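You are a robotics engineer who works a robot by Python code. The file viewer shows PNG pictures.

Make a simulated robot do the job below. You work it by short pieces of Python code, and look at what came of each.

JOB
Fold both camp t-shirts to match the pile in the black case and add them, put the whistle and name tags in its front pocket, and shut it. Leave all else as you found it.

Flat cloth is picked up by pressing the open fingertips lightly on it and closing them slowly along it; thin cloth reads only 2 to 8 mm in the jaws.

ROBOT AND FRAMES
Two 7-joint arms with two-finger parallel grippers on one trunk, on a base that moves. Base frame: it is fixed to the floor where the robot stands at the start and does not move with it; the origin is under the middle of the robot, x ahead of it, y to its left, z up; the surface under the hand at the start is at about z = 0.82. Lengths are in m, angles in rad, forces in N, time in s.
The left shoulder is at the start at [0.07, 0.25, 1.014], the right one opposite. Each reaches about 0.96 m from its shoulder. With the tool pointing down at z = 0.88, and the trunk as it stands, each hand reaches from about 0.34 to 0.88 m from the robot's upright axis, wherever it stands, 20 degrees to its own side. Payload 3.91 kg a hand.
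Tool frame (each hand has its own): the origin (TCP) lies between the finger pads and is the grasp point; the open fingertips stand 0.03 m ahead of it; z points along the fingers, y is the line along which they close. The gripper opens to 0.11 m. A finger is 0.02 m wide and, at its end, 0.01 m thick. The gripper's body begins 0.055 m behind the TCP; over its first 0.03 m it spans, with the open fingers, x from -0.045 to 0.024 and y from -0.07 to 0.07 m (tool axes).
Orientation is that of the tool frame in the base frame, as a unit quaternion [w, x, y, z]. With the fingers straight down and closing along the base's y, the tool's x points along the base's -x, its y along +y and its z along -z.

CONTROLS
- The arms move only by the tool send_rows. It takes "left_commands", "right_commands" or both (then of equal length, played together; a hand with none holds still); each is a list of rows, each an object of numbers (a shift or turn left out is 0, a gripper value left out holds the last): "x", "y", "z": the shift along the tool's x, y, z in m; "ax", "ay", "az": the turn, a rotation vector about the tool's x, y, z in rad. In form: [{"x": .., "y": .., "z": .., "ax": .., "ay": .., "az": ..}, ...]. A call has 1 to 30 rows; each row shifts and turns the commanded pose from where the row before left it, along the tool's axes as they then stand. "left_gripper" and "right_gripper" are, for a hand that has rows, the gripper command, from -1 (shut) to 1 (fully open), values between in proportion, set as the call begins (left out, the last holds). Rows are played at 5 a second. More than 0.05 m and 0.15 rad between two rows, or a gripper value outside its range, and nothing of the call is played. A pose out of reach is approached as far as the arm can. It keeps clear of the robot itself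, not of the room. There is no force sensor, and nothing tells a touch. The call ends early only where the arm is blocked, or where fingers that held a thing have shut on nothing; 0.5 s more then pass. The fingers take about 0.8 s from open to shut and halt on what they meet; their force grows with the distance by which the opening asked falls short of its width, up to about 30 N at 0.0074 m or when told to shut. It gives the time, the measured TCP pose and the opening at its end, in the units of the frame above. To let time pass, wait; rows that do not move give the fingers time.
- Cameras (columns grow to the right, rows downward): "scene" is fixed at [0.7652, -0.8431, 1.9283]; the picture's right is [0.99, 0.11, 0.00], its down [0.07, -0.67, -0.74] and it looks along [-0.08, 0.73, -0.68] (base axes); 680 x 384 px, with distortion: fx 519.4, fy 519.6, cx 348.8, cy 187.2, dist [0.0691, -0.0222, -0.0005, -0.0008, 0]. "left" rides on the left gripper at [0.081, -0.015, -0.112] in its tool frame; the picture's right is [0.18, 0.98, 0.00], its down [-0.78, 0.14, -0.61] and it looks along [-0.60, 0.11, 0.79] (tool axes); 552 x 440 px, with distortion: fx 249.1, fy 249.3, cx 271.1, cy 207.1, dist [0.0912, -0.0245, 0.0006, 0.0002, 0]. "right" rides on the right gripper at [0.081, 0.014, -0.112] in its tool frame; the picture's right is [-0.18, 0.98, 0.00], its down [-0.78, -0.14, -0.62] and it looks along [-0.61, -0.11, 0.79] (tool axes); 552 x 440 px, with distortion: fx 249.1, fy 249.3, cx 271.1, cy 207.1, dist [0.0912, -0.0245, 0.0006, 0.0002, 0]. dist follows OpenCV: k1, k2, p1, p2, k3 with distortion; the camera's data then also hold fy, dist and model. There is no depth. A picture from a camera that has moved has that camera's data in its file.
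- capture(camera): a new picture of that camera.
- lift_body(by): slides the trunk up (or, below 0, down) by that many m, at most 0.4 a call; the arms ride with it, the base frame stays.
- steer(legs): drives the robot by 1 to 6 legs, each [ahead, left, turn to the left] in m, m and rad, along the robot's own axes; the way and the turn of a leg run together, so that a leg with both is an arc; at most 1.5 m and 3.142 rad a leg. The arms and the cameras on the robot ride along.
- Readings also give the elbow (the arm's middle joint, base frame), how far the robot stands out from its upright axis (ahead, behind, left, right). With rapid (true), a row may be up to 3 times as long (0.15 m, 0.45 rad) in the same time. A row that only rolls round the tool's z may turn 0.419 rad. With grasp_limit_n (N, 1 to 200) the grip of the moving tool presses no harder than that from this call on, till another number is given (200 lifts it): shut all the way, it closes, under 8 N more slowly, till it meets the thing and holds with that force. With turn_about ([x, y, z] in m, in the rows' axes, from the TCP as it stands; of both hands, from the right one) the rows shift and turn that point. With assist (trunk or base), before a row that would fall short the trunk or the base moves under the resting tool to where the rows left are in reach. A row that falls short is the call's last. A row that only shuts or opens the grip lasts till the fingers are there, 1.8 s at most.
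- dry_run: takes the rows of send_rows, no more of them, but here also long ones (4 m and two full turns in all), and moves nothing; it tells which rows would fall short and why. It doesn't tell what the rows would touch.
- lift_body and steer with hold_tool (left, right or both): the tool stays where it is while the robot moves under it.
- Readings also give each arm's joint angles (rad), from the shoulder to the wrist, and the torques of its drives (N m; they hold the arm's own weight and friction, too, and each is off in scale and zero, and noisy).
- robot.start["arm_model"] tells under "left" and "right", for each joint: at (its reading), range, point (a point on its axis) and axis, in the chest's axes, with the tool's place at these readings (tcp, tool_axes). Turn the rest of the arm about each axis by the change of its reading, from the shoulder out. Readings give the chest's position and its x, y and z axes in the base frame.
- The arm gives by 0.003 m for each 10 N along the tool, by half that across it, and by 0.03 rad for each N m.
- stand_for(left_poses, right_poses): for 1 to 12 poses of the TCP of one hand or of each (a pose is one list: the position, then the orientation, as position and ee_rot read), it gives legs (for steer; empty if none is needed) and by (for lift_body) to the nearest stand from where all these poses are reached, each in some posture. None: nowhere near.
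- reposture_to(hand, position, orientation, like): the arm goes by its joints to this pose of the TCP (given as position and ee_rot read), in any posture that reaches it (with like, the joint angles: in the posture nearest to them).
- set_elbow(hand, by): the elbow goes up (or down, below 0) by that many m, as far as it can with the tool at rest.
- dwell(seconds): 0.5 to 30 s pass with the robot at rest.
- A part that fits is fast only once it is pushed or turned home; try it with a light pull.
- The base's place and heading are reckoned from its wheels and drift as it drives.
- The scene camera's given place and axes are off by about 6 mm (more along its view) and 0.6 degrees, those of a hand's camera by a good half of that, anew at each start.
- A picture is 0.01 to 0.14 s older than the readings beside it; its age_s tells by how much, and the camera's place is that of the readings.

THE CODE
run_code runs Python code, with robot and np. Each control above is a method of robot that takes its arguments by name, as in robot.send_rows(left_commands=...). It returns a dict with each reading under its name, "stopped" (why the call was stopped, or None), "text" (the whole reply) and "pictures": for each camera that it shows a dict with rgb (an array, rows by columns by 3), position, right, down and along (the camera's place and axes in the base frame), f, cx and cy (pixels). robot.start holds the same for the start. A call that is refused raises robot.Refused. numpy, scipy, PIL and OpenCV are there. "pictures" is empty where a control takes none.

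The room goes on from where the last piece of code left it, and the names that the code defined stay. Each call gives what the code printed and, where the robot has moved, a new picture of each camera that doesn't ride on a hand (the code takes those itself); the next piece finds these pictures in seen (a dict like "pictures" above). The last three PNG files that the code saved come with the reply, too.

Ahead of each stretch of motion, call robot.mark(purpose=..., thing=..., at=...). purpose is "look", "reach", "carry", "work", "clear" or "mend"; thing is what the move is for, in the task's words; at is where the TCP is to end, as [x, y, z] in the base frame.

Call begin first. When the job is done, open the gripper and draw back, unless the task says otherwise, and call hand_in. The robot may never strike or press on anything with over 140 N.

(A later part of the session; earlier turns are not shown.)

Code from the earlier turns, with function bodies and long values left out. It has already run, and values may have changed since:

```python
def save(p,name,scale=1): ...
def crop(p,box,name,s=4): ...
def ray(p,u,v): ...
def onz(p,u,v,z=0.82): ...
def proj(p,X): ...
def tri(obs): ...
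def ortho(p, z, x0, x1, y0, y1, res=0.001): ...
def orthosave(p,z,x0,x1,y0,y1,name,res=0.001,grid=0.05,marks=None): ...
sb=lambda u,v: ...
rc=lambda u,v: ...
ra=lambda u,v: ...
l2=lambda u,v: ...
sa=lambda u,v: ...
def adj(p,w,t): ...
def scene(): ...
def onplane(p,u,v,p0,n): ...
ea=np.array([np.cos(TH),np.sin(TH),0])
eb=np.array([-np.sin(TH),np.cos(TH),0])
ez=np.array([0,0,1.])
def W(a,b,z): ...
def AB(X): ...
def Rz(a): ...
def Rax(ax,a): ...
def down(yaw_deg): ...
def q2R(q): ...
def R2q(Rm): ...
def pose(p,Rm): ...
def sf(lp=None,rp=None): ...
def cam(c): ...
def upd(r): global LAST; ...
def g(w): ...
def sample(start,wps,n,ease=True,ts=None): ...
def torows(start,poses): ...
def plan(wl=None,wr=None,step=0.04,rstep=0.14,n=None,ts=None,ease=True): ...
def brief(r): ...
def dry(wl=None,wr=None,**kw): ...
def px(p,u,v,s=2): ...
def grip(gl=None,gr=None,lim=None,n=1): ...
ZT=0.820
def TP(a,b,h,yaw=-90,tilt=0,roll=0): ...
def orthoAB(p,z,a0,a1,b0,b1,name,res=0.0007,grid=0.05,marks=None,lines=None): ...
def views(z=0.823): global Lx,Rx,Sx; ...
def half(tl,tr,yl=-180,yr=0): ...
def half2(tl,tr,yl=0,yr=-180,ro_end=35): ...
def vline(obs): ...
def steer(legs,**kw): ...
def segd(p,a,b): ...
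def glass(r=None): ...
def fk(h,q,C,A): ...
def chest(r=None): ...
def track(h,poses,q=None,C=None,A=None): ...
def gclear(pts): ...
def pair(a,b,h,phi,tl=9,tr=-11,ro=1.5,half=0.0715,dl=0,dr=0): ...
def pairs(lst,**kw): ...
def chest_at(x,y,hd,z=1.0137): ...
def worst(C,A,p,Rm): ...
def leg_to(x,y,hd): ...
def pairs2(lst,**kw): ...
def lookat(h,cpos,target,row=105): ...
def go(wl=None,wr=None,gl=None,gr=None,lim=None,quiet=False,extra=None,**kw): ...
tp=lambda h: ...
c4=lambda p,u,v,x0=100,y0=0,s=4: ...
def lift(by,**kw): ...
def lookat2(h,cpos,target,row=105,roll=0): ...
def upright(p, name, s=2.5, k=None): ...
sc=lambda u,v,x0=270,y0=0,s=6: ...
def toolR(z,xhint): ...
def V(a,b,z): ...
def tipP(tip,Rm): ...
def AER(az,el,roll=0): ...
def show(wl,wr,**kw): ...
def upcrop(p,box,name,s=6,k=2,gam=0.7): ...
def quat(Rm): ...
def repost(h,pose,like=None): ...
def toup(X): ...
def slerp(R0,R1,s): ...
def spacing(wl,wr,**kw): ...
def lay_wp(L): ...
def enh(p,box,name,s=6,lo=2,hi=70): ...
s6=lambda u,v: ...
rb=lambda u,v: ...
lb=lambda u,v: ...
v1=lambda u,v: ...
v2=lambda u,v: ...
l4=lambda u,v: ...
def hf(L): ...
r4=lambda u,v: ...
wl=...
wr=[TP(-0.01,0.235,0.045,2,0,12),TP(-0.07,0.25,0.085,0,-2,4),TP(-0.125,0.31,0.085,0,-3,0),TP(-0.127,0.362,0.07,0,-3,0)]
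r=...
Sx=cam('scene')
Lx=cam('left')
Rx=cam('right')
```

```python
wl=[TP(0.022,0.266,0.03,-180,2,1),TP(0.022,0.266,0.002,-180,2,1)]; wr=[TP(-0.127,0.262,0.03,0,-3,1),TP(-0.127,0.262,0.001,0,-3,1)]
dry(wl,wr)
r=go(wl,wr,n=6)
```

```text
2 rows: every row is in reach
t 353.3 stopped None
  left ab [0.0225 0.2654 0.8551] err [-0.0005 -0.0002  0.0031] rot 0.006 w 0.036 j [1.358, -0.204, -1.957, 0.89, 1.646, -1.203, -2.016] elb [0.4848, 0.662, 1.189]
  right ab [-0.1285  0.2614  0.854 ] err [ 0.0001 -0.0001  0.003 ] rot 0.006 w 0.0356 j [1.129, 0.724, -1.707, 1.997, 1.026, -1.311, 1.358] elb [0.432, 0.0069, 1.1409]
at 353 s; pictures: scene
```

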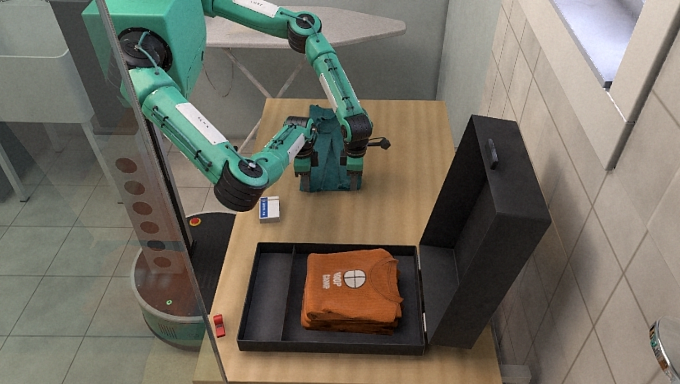

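```python
grip(0,0,lim=8)
def hf(L): return [TP(0.022+da,b+0.002,h,-180,2.5,ro) for b,h,ro,da in L],[TP(-0.127+da,b-0.002,h,0,-3,ro) for b,h,ro,da in L]
wl,wr=hf([(0.277,0.05,1,0),(0.325,0.118,-1,0),(0.40,0.162,-6,-0.001)])
dry(wl,wr)
robot.mark(purpose='work',thing='teal camp t-shirt (fold in half)',at=TP(0.018,0.668,0.038,-180,3,-24)[0].tolist())
r=go(wl,wr,gl=0,gr=0,lim=28,n=11)
Sx=cam('scene'); Lx=cam('left'); Rx=cam('right'); crop(Sx,(240,50,460,220),'c.png',6); save(Lx,'a.png',2); save(Rx,'b.png',2)
```

```text
t 356.1 stopped None
  left ab [0.0235 0.265  0.8551] err [ 0.0005 -0.0005  0.0031] rot 0.007 w 0.0046 j [1.358, -0.208, -1.955, 0.888, 1.639, -1.206, -2.004] elb [0.4851, 0.6621, 1.1878]
  right ab [-0.1285  0.2616  0.8539] err [0.0001 0.0001 0.0029] rot 0.003 w 0.0036 j [1.126, 0.73, -1.702, 2.0, 1.028, -1.306, 1.354] elb [0.4311, 0.0049, 1.141]
7 rows: every row is in reach
t 359.5 stopped None
  left ab [0.0223 0.4042 1.0111] err [ 0.     -0.0009 -0.0007] rot 0.005 w 0.0046 j [1.623, 0.272, -1.834, 1.485, 1.723, -1.243, -1.958] elb [0.4848, 0.8509, 1.2911]
  right ab [-0.1293  0.3997  1.0113] err [ 0.0003 -0.0014 -0.0005] rot 0.007 w 0.0033 j [1.381, 0.344, -1.578, 1.984, 1.33, -1.684, 1.618] elb [0.5181, 0.1469, 1.203]
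at 359 s; pictures: scene, c.png, a.png, b.png
```

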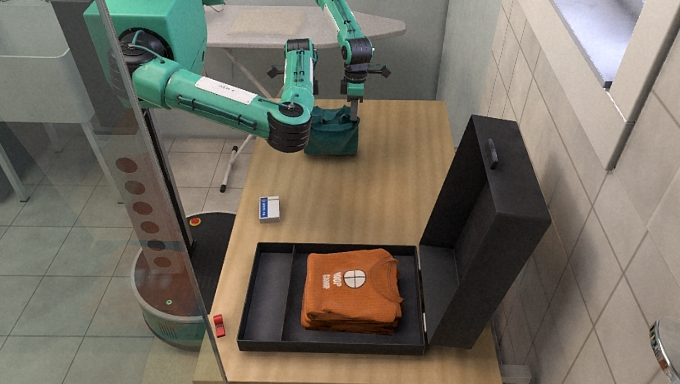

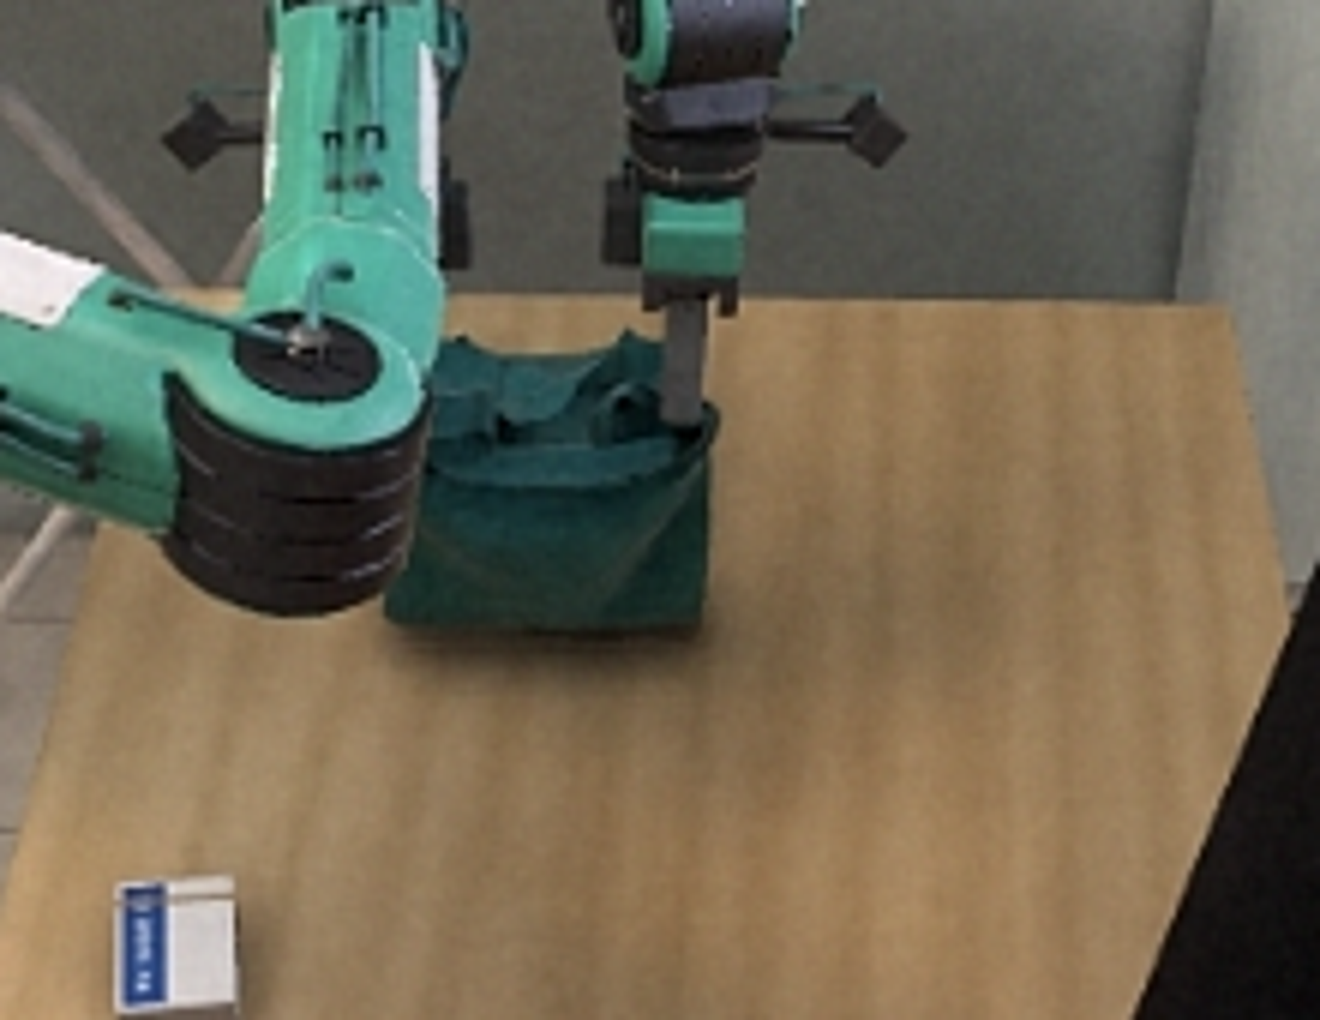

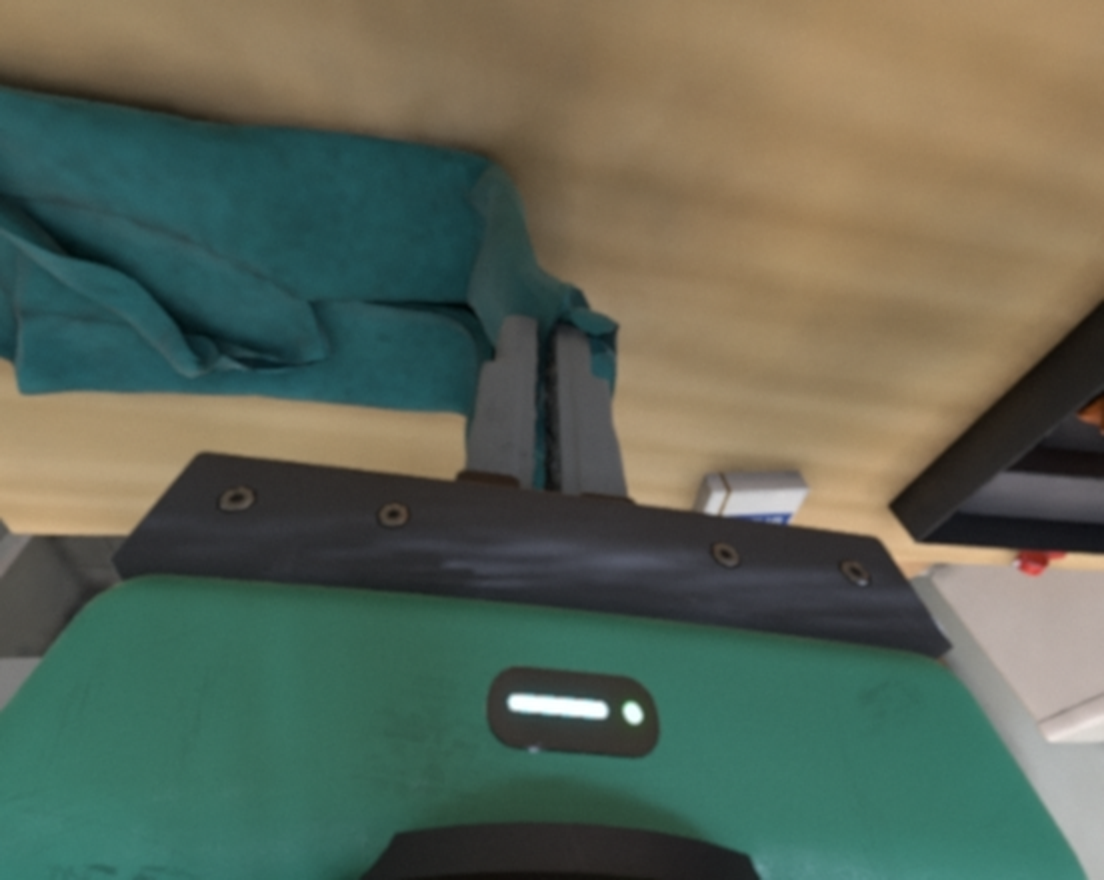

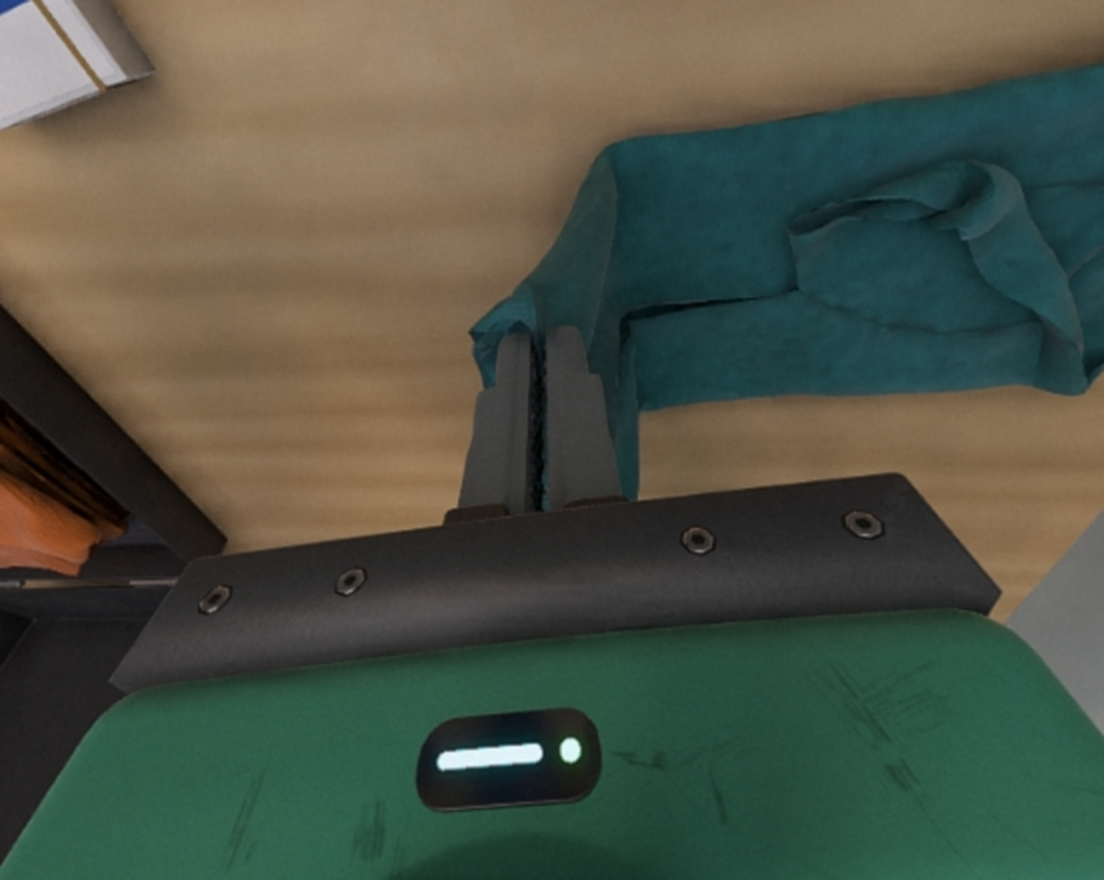

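```python
r=steer([[-0.004,0.108,0]])
wl,wr=hf([(0.575,0.143,-12,-0.003),(0.632,0.095,-18,-0.004),(0.666,0.04,-24,-0.004)])
show(wl,wr)
```

```text
t 361.3 stopped None
  left ab [0.0196 0.5133 1.0116] err [0. 0. 0.] rot 0.000 w 0.0046 j [1.623, 0.272, -1.834, 1.487, 1.721, -1.243, -1.958] elb [0.4751, 0.9611, 1.291]
  right ab [-0.1319  0.5094  1.0111] err [0. 0. 0.] rot 0.000 w 0.0033 j [1.381, 0.344, -1.578, 1.984, 1.33, -1.684, 1.618] elb [0.5067, 0.2559, 1.2031]
[0.0358, 0.59, 0.068]
  left [ 1.56  0.51 -1.83  1.59  1.71 -1.12 -2.1 ] elb [0.44 1.05 1.27] res 0.000
  left [ 1.45  0.64 -1.82  1.6   1.72 -1.   -2.26] elb [0.41 1.09 1.23] res 0.000
  left [ 1.35  0.7  -1.8   1.54  1.76 -0.91 -2.42] elb [0.39 1.11 1.2 ] res 0.000
  right [ 1.37  0.07 -1.65  1.73  1.33 -1.75  1.66] elb [0.52 0.37 1.19] res 0.000
  right [ 1.31 -0.13 -1.73  1.49  1.29 -1.76  1.63] elb [0.5  0.44 1.17] res 0.000
  right [ 1.25 -0.25 -1.81  1.28  1.27 -1.76  1.58] elb [0.48 0.49 1.15] res 0.000
  glass 0.613
7 rows: every row is in reach
at 361 s; pictures: scene
```

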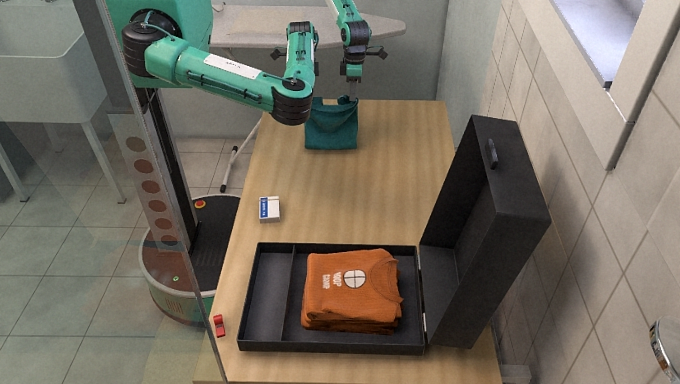

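```python
r=go(wl,wr,n=10)
Sx=cam('scene'); Lx=cam('left'); Rx=cam('right'); crop(Sx,(240,70,460,220),'c.png',6); save(Lx,'a.png',2); save(Rx,'b.png',2)
```

```text
t 364.4 stopped None
  left ab [0.0193 0.6806 0.888 ] err [-0.0001  0.0004  0.0006] rot 0.003 w 0.0046 j [1.354, 0.698, -1.806, 1.555, 1.752, -0.916, -2.403] elb [0.385, 1.1079, 1.203]
  right ab [-0.132   0.6768  0.8876] err [0.0005 0.0007 0.0002] rot 0.003 w 0.003 j [1.246, -0.246, -1.799, 1.297, 1.251, -1.768, 1.587] elb [0.477, 0.487, 1.149]
at 364 s; pictures: scene, c.png, a.png, b.png
```

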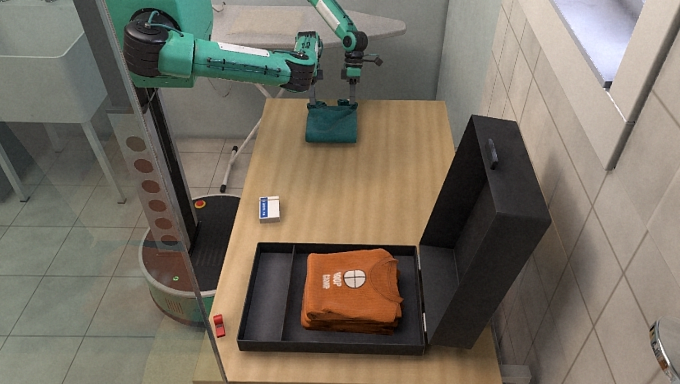

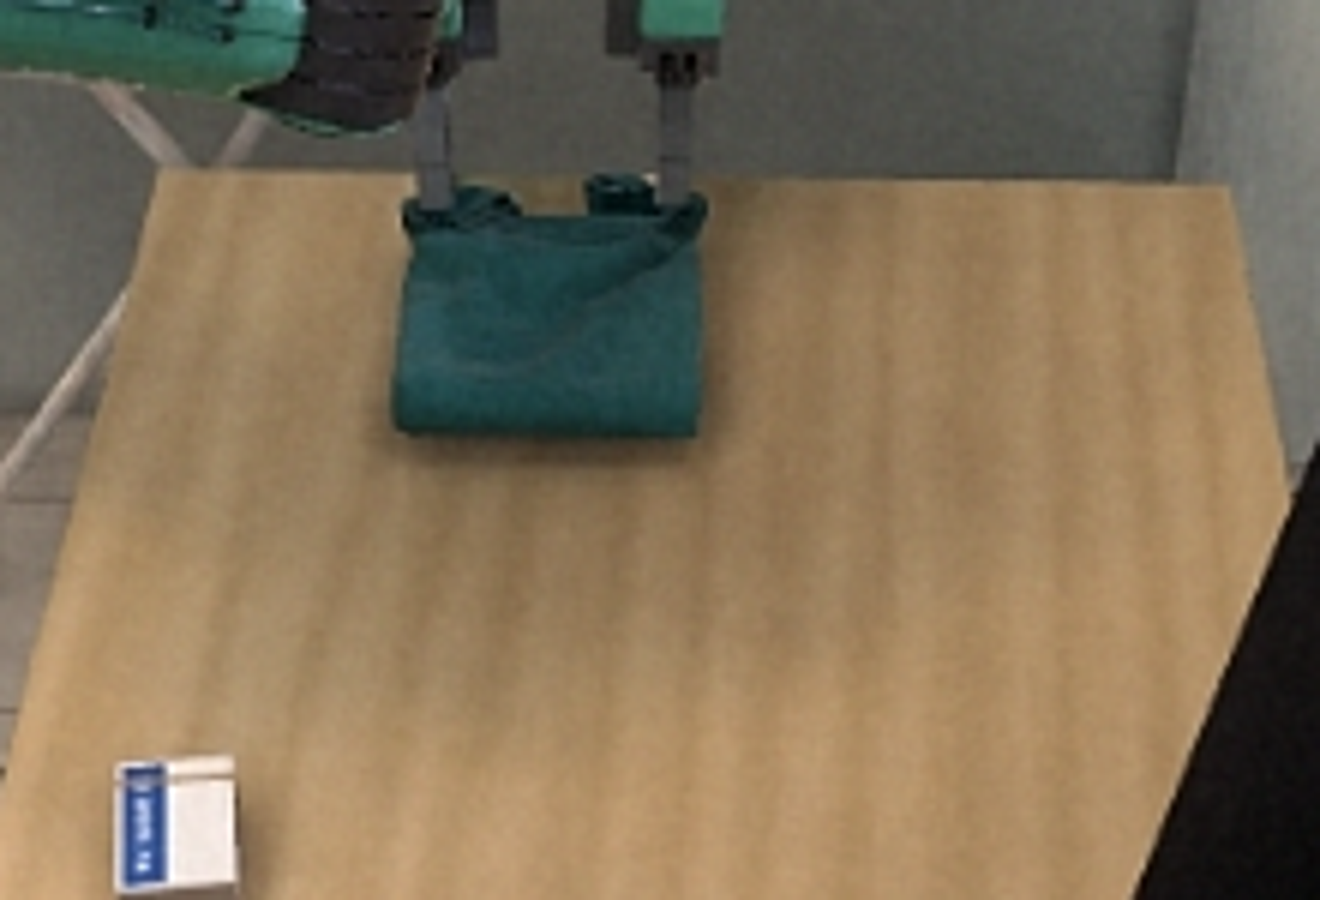

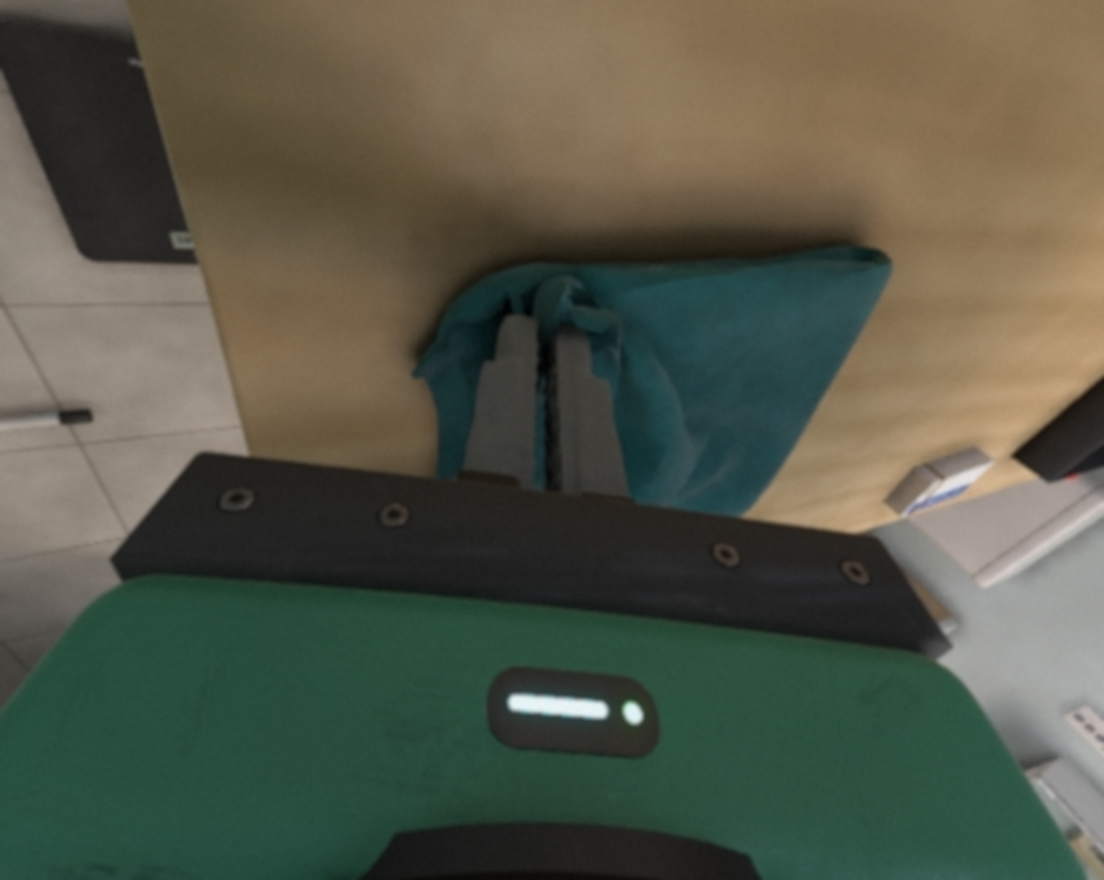

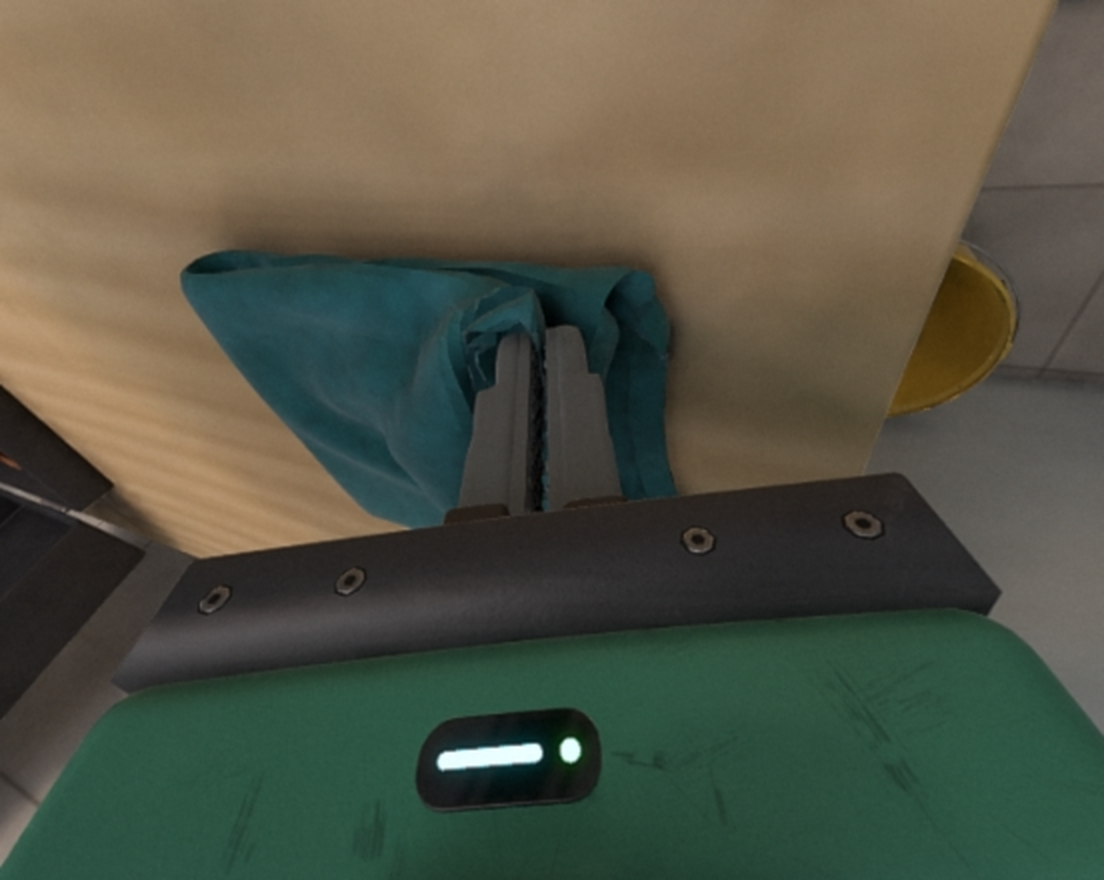

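```python
grip(0.026,0.026)
wl,wr=hf([(0.69,0.055,-20,-0.004),(0.675,0.10,-8,-0.004),(0.58,0.11,0,-0.004),(0.49,0.085,2,-0.004)])
dry(wl,wr)
robot.mark(purpose='reach',thing='teal camp t-shirt (fold end)',at=TP(0.018,0.50,0.003,-180,3,6)[0].tolist())
r=go(wl,wr,n=13)
Sx=cam('scene'); Lx=cam('left'); Rx=cam('right'); crop(Sx,(240,70,460,220),'c.png',6); orthoAB(Lx,0.835,-0.2,0.1,0.40,0.76,'a.png',0.00033); orthoAB(Rx,0.835,-0.22,0.08,0.40,0.76,'b.png',0.00033)
```

```text
t 365.0 stopped None
  left ab [0.0194 0.6805 0.8879] err [0.0001 0.0003 0.0005] rot 0.005 w 0.0254 j [1.353, 0.696, -1.805, 1.555, 1.754, -0.916, -2.405] elb [0.385, 1.1079, 1.203]
  right ab [-0.1319  0.6767  0.8876] err [0.0006 0.0006 0.0002] rot 0.003 w 0.0261 j [1.246, -0.246, -1.799, 1.297, 1.253, -1.768, 1.585] elb [0.477, 0.487, 1.149]
11 rows: every row is in reach
t 368.6 stopped None
  left ab [0.019  0.4905 0.9358] err [-0.0002 -0.0005  0.0008] rot 0.003 w 0.0254 j [1.529, 0.127, -1.904, 1.342, 1.63, -1.278, -1.92] elb [0.4869, 0.904, 1.251]
  right ab [-0.1314  0.4858  0.9354] err [ 0.0013 -0.0011  0.0005] rot 0.007 w 0.0261 j [1.257, 0.468, -1.639, 2.007, 1.168, -1.473, 1.552] elb [0.482, 0.208, 1.1591]
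at 369 s; pictures: scene, c.png, a.png, b.png
```

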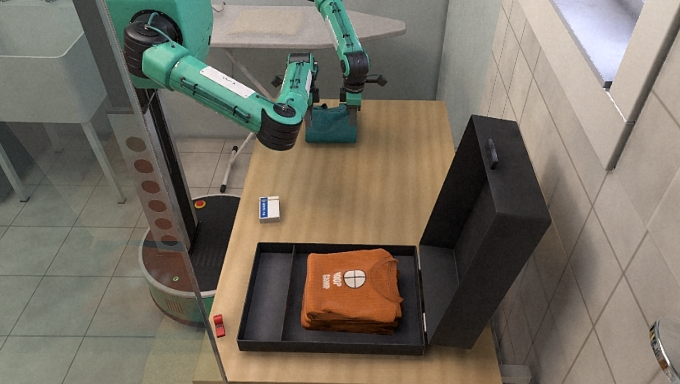

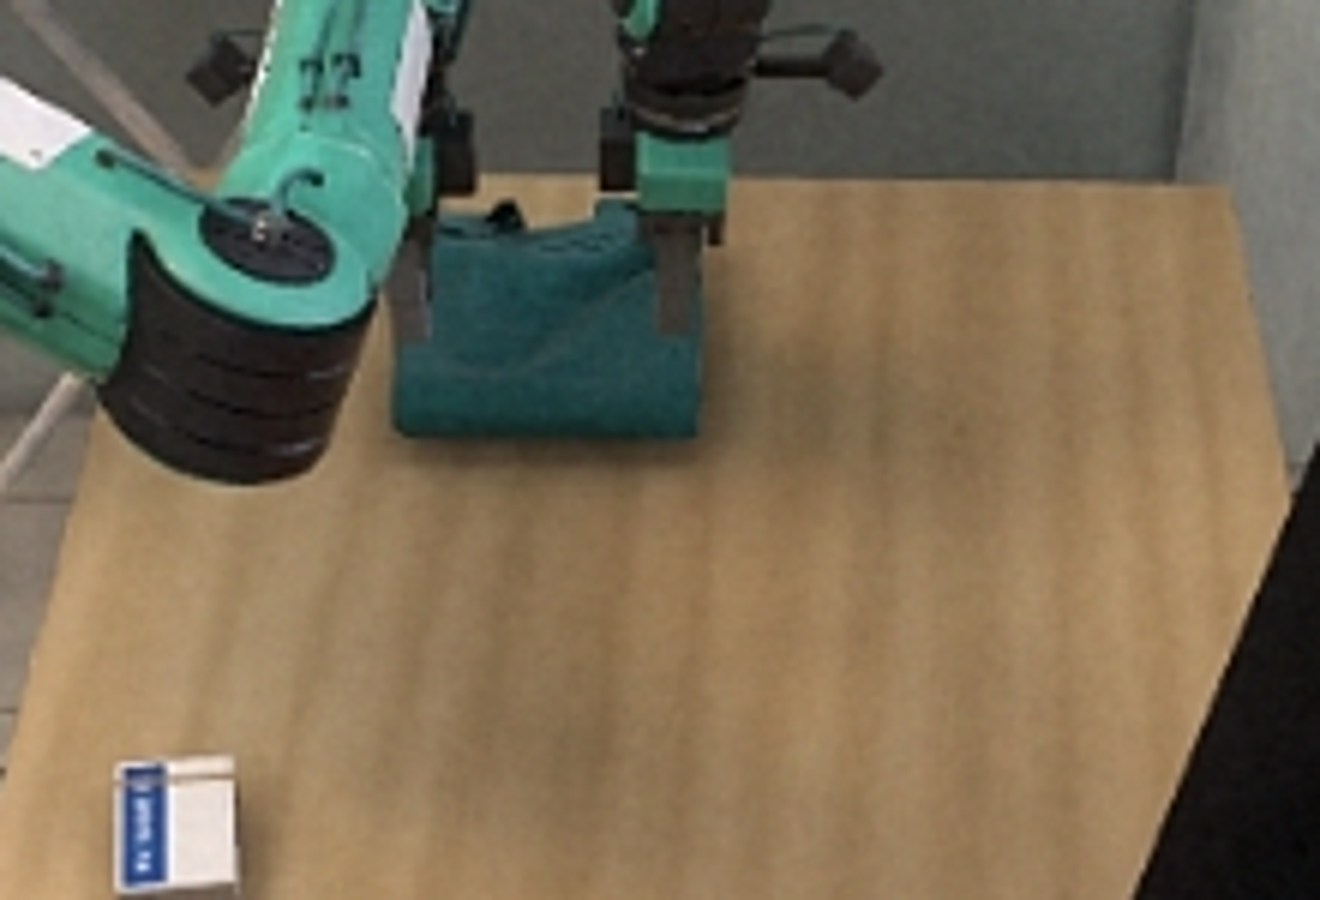

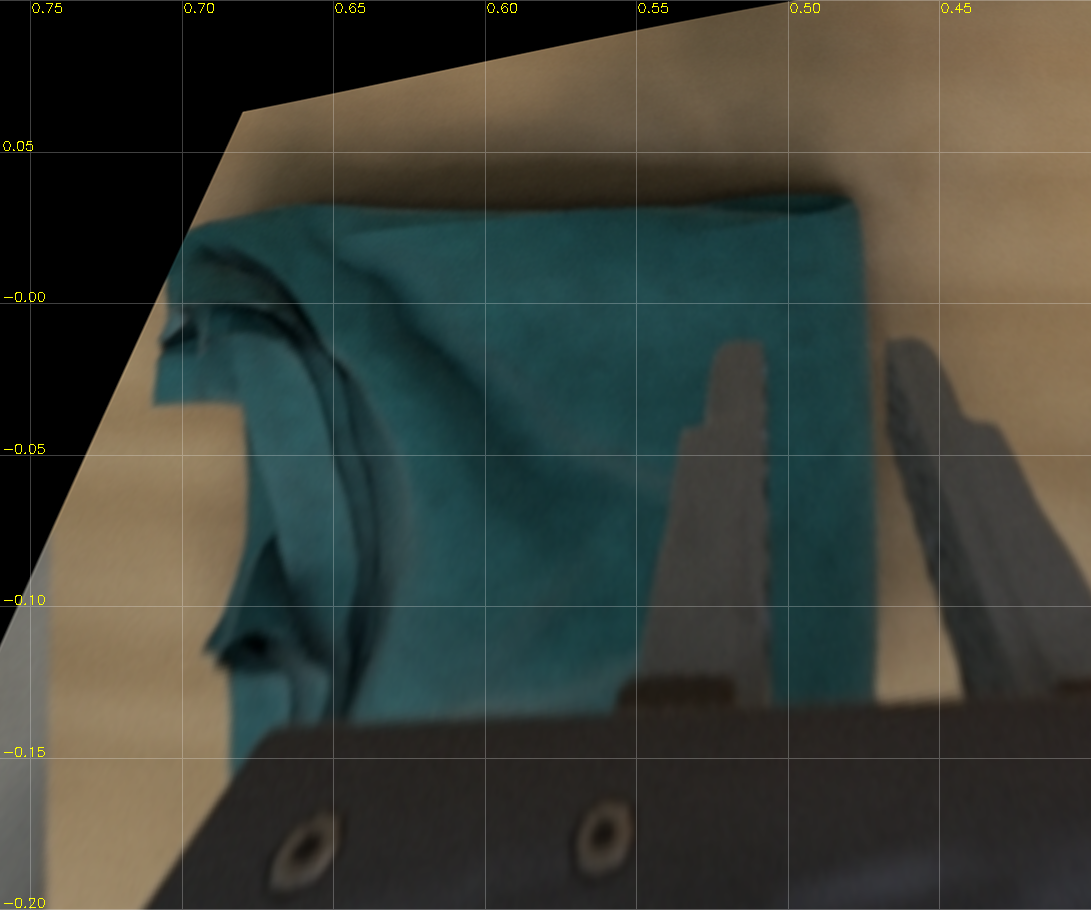

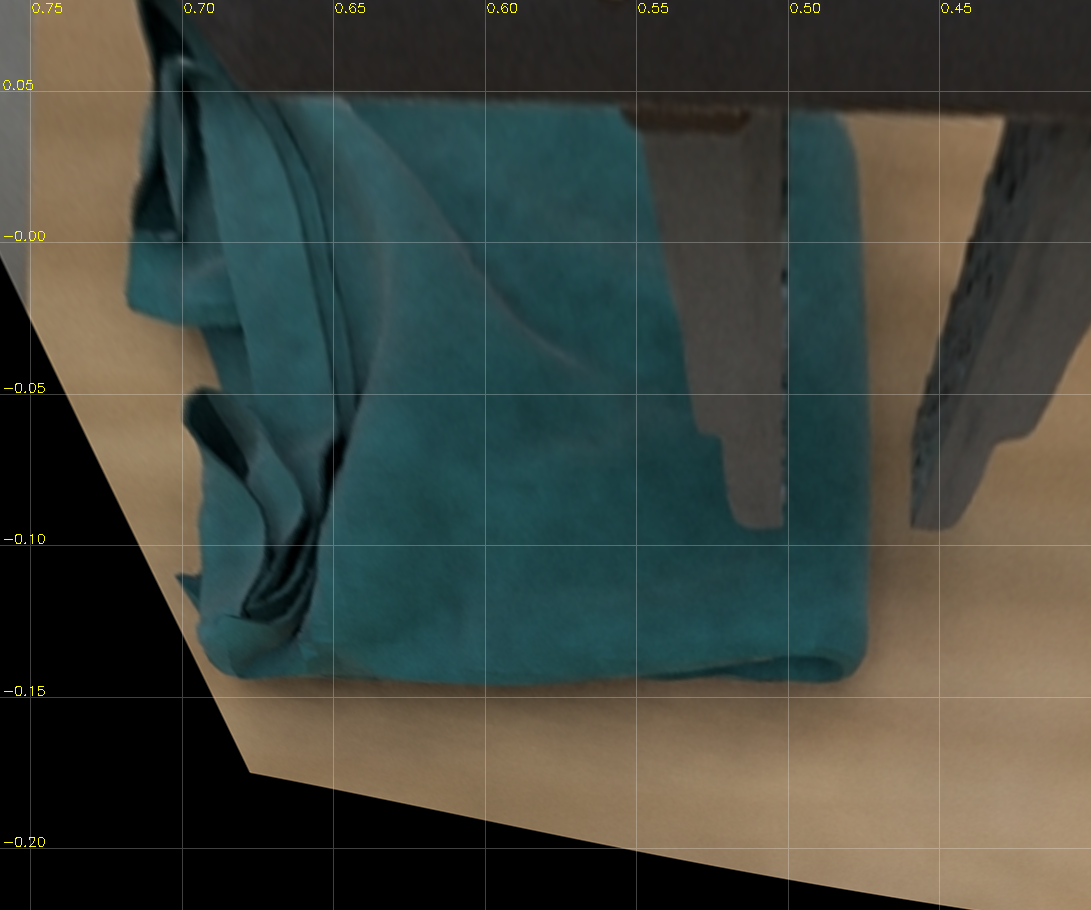

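```python
def pr2(a,b,h,phi,ro,half=0.0735,dl=0.0,tl=3,tr=-3):
    c=W(a,b,ZT+h); Z=Rz(np.radians(phi)); out=[]
    for s,t,dz,yaw in((1,tl,dl,-180),(-1,tr,0,0)):
        Rm=Z@Rax(ea,np.radians(ro))@Rax(eb,np.radians(t))@down(yaw)
        out.append((c+s*half*(Z@ea)+dz*ez-0.03*Rm[:,2],Rm))
    return out
def prs(L,**kw):
    pp=[pr2(*x,**kw) for x in L]; return [p[0] for p in pp],[p[1] for p in pp]
wl,wr=prs([(-0.0555,0.497,0.04,-0.5,6),(-0.0555,0.4985,0.003,-0.5,7)],dl=0.001)
r=go(wl,wr,gl=0.057,gr=0.057,n=8)
Lx=cam('left'); Rx=cam('right'); save(Lx,'a.png',2); save(Rx,'b.png',2)
```

```text
t 370.6 stopped None
  left ab [0.0194 0.4942 0.856 ] err [-0.0001 -0.      0.0023] rot 0.003 w 0.0564 j [1.405, 0.045, -1.967, 1.183, 1.559, -1.269, -1.96] elb [0.484, 0.8722, 1.203]
  right ab [-0.13    0.4946  0.8551] err [ 0.0007 -0.0008  0.0024] rot 0.007 w 0.0571 j [1.117, 0.471, -1.689, 1.902, 1.023, -1.285, 1.503] elb [0.4611, 0.2049, 1.1139]
at 371 s; pictures: scene, a.png, b.png
```

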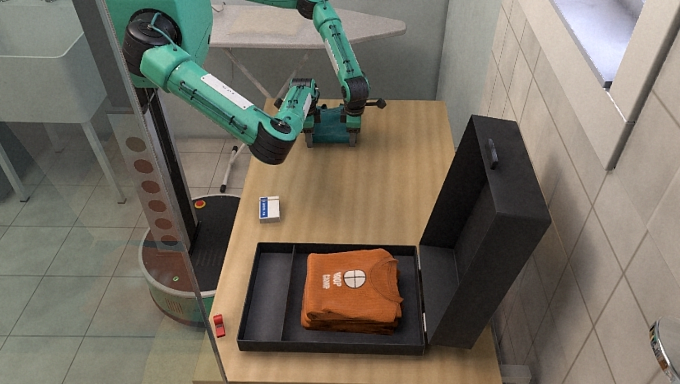

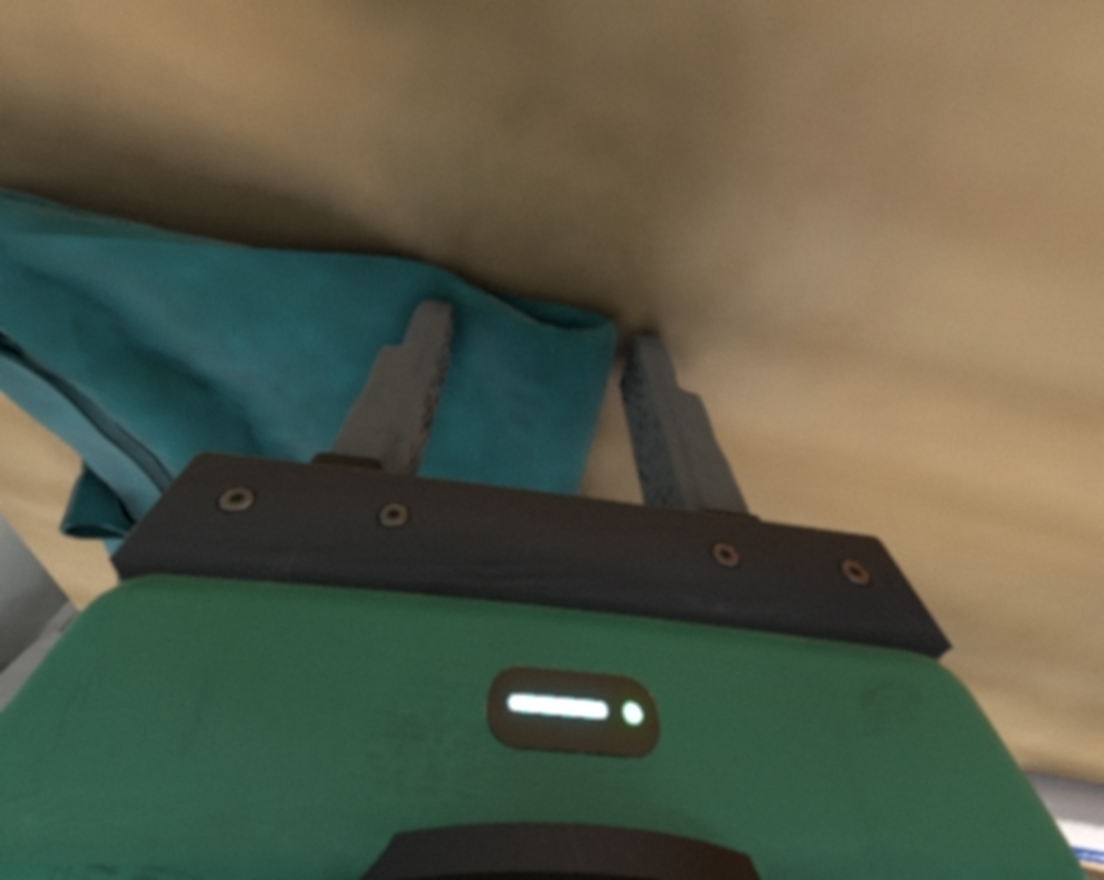

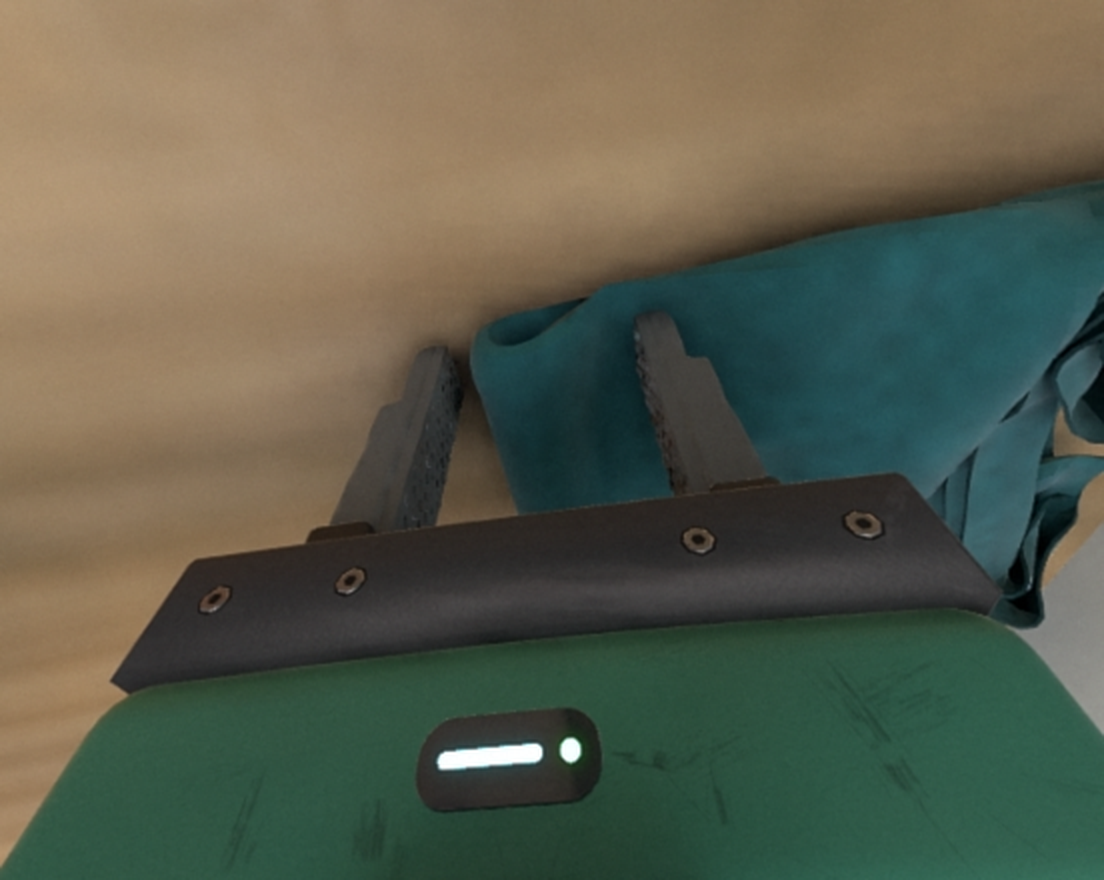

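```python
grip(0,0,lim=14)
LIFT=[(-0.0555,0.51,0.06,0,8),(-0.05,0.51,0.17,8,4),(-0.02,0.44,0.27,40,-4),(0.04,0.34,0.31,85,-12)]
wl,wr=prs(LIFT,dl=0.001); show(wl,wr)
poses,_=plan(wl,wr); ql=track('left',poses['left'])[-1][0]; qr=track('right',poses['right'])[-1][0]
LAY=[(0.14,-0.16,0.29,91,-27),(0.115,-0.16,0.25,91,-27),(0.06,-0.16,0.205,91,-28),(0,-0.16,0.15,91,-29),(-0.045,-0.16,0.105,91,-30),(-0.064,-0.16,0.078,91,-31)]
for st in ((0.055,0.30,-18),):
  for zt in (1.275,1.15,1.014):
    C,A=chest_at(st[0],st[1],np.radians(st[2]),zt); C0,A0=chest()
    pre={h:(C+A.T@A0@(poses[h][-1][0]-C0),A.T@A0@poses[h][-1][1]) for h in poses}
    a_,b_=prs(LAY)
    print(zt,'after steer',AB(pre['left'][0]),AB(pre['right'][0]))
    for h,w,q in (('left',a_,ql),('right',b_,qr)):
        ps=sample(pre[h],w,30,False,None); o=track(h,ps,q=q,C=C,A=A)
        print('  ',h,o[-1][0].round(2),o[-1][1][3].round(2),'res %.3f'%max(x[2] for x in o),('glass %.3f worst %.3f'%(min(gclear(x[1]) for x in o),min(worst(C,A,*p) for p in ps)) if h=='right' else ''))
```

```text
t 374.9 stopped None
  left ab [0.0204 0.4952 0.8571] err [0.0008 0.0011 0.0034] rot 0.005 w 0.0119 j [1.408, 0.042, -1.976, 1.175, 1.574, -1.265, -1.967] elb [0.4841, 0.8712, 1.205]
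  right ab [-0.1305  0.4957  0.8579] err [0.0001 0.0002 0.0052] rot 0.007 w 0.0106 j [1.115, 0.473, -1.684, 1.902, 1.026, -1.285, 1.501] elb [0.4608, 0.205, 1.1149]
  left [ 1.66  0.21 -1.82  1.4   1.74 -1.41 -1.73] elb [0.48 0.94 1.31] res 0.000
  left [ 1.81  0.17 -1.76  1.4   1.78 -1.34 -0.92] elb [0.47 0.92 1.37] res 0.000
  left [ 1.87  0.04 -1.8   1.35  1.73 -1.3  -0.37] elb [0.47 0.87 1.39] res 0.000
  right [ 1.41  0.48 -1.52  2.03  1.39 -1.55  1.3 ] elb [0.49 0.2  1.22] res 0.000
  right [ 1.59  0.78 -1.45  1.98  1.5  -1.65  0.17] elb [0.44 0.1  1.29] res 0.000
  right [ 1.6   0.87 -1.43  1.8   1.48 -1.56 -0.59] elb [0.41 0.07 1.29] res 0.000
  glass 0.398
17 rows: every row is in reach
1.275 after steer [-0.0508 -0.1     1.1602] [-0.1184 -0.2341  1.1592]
   left [ 1.65 -0.16 -2.19  1.43  1.19 -1.17  0.61] [0.55 0.32 1.29] res 0.000 
   right [ 1.17  0.89 -1.52  1.71  1.05 -0.84 -1.04] [ 0.19 -0.32  1.17] res 0.000 glass 0.109 worst 0.100
1.15 after steer [-0.0508 -0.1     1.0352] [-0.1184 -0.2341  1.0342]
   left [ 1.86 -0.1  -2.07  1.54  1.36 -1.26  0.53] [0.55 0.34 1.26] res 0.000 
   right [ 1.34  0.94 -1.45  1.82  1.22 -1.04 -1.06] [ 0.18 -0.33  1.1 ] res 0.000 glass 0.107 worst 0.103
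1.014 after steer [-0.0508 -0.1     0.8992] [-0.1184 -0.2341  0.8982]
   left [ 2.06 -0.05 -1.94  1.54  1.55 -1.36  0.38] [0.53 0.37 1.2 ] res 0.000 
   right [ 1.54  0.93 -1.35  1.82  1.41 -1.26 -1.1 ] [ 0.19 -0.33  1.01] res 0.000 glass 0.110 worst 0.113
at 375 s; pictures: scene
```

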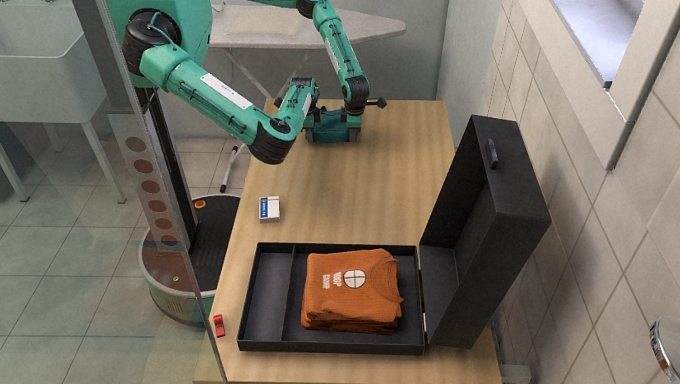

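```python
LIFT=[(-0.0555,0.51,0.06,0,8),(-0.05,0.51,0.17,8,4),(-0.01,0.45,0.28,42,-4),(0.07,0.36,0.32,95,-14)]
wl,wr=prs(LIFT,dl=0.001); dry(wl,wr)
robot.mark(purpose='carry',thing='teal camp t-shirt (onto the pile)',at=W(-0.064,-0.16,ZT+0.1).tolist())
r=go(wl,wr,gl=0,gr=0,lim=30,n=20)
x0,y0,h0=LAST['robot x, y, heading']; q=np.array(LAST['right_joint angles'])
print([round(gclear(fk('right',q,*chest_at(x0+s*(0.055-x0),y0+s*(0.30-y0),h0+s*(np.radians(-18)-h0),1.275))[2]),3) for s in np.linspace(0,1,6)])
Sx=cam('scene'); Lx=cam('left'); Rx=cam('right'); crop(Sx,(260,0,480,200),'c.png',6); save(Lx,'a.png',2); save(Rx,'b.png',2)
```

```text
19 rows: every row is in reach
t 379.4 stopped None
  left ab [0.0564 0.4333 1.1701] err [ 0.0002 -0.0008  0.    ] rot 0.004 w 0.0076 j [1.911, 0.068, -1.829, 1.368, 1.716, -1.312, -0.204] elb [0.4692, 0.8789, 1.404]
  right ab [0.0704 0.2839 1.17  ] err [ 0.0011 -0.0006  0.0009] rot 0.002 w 0.0076 j [1.609, 0.792, -1.414, 1.677, 1.478, -1.538, -0.794] elb [0.4361, 0.096, 1.2901]
[np.float64(0.42), np.float64(0.338), np.float64(0.266), np.float64(0.214), np.float64(0.173), np.float64(0.123)]
at 379 s; pictures: scene, c.png, a.png, b.png
```

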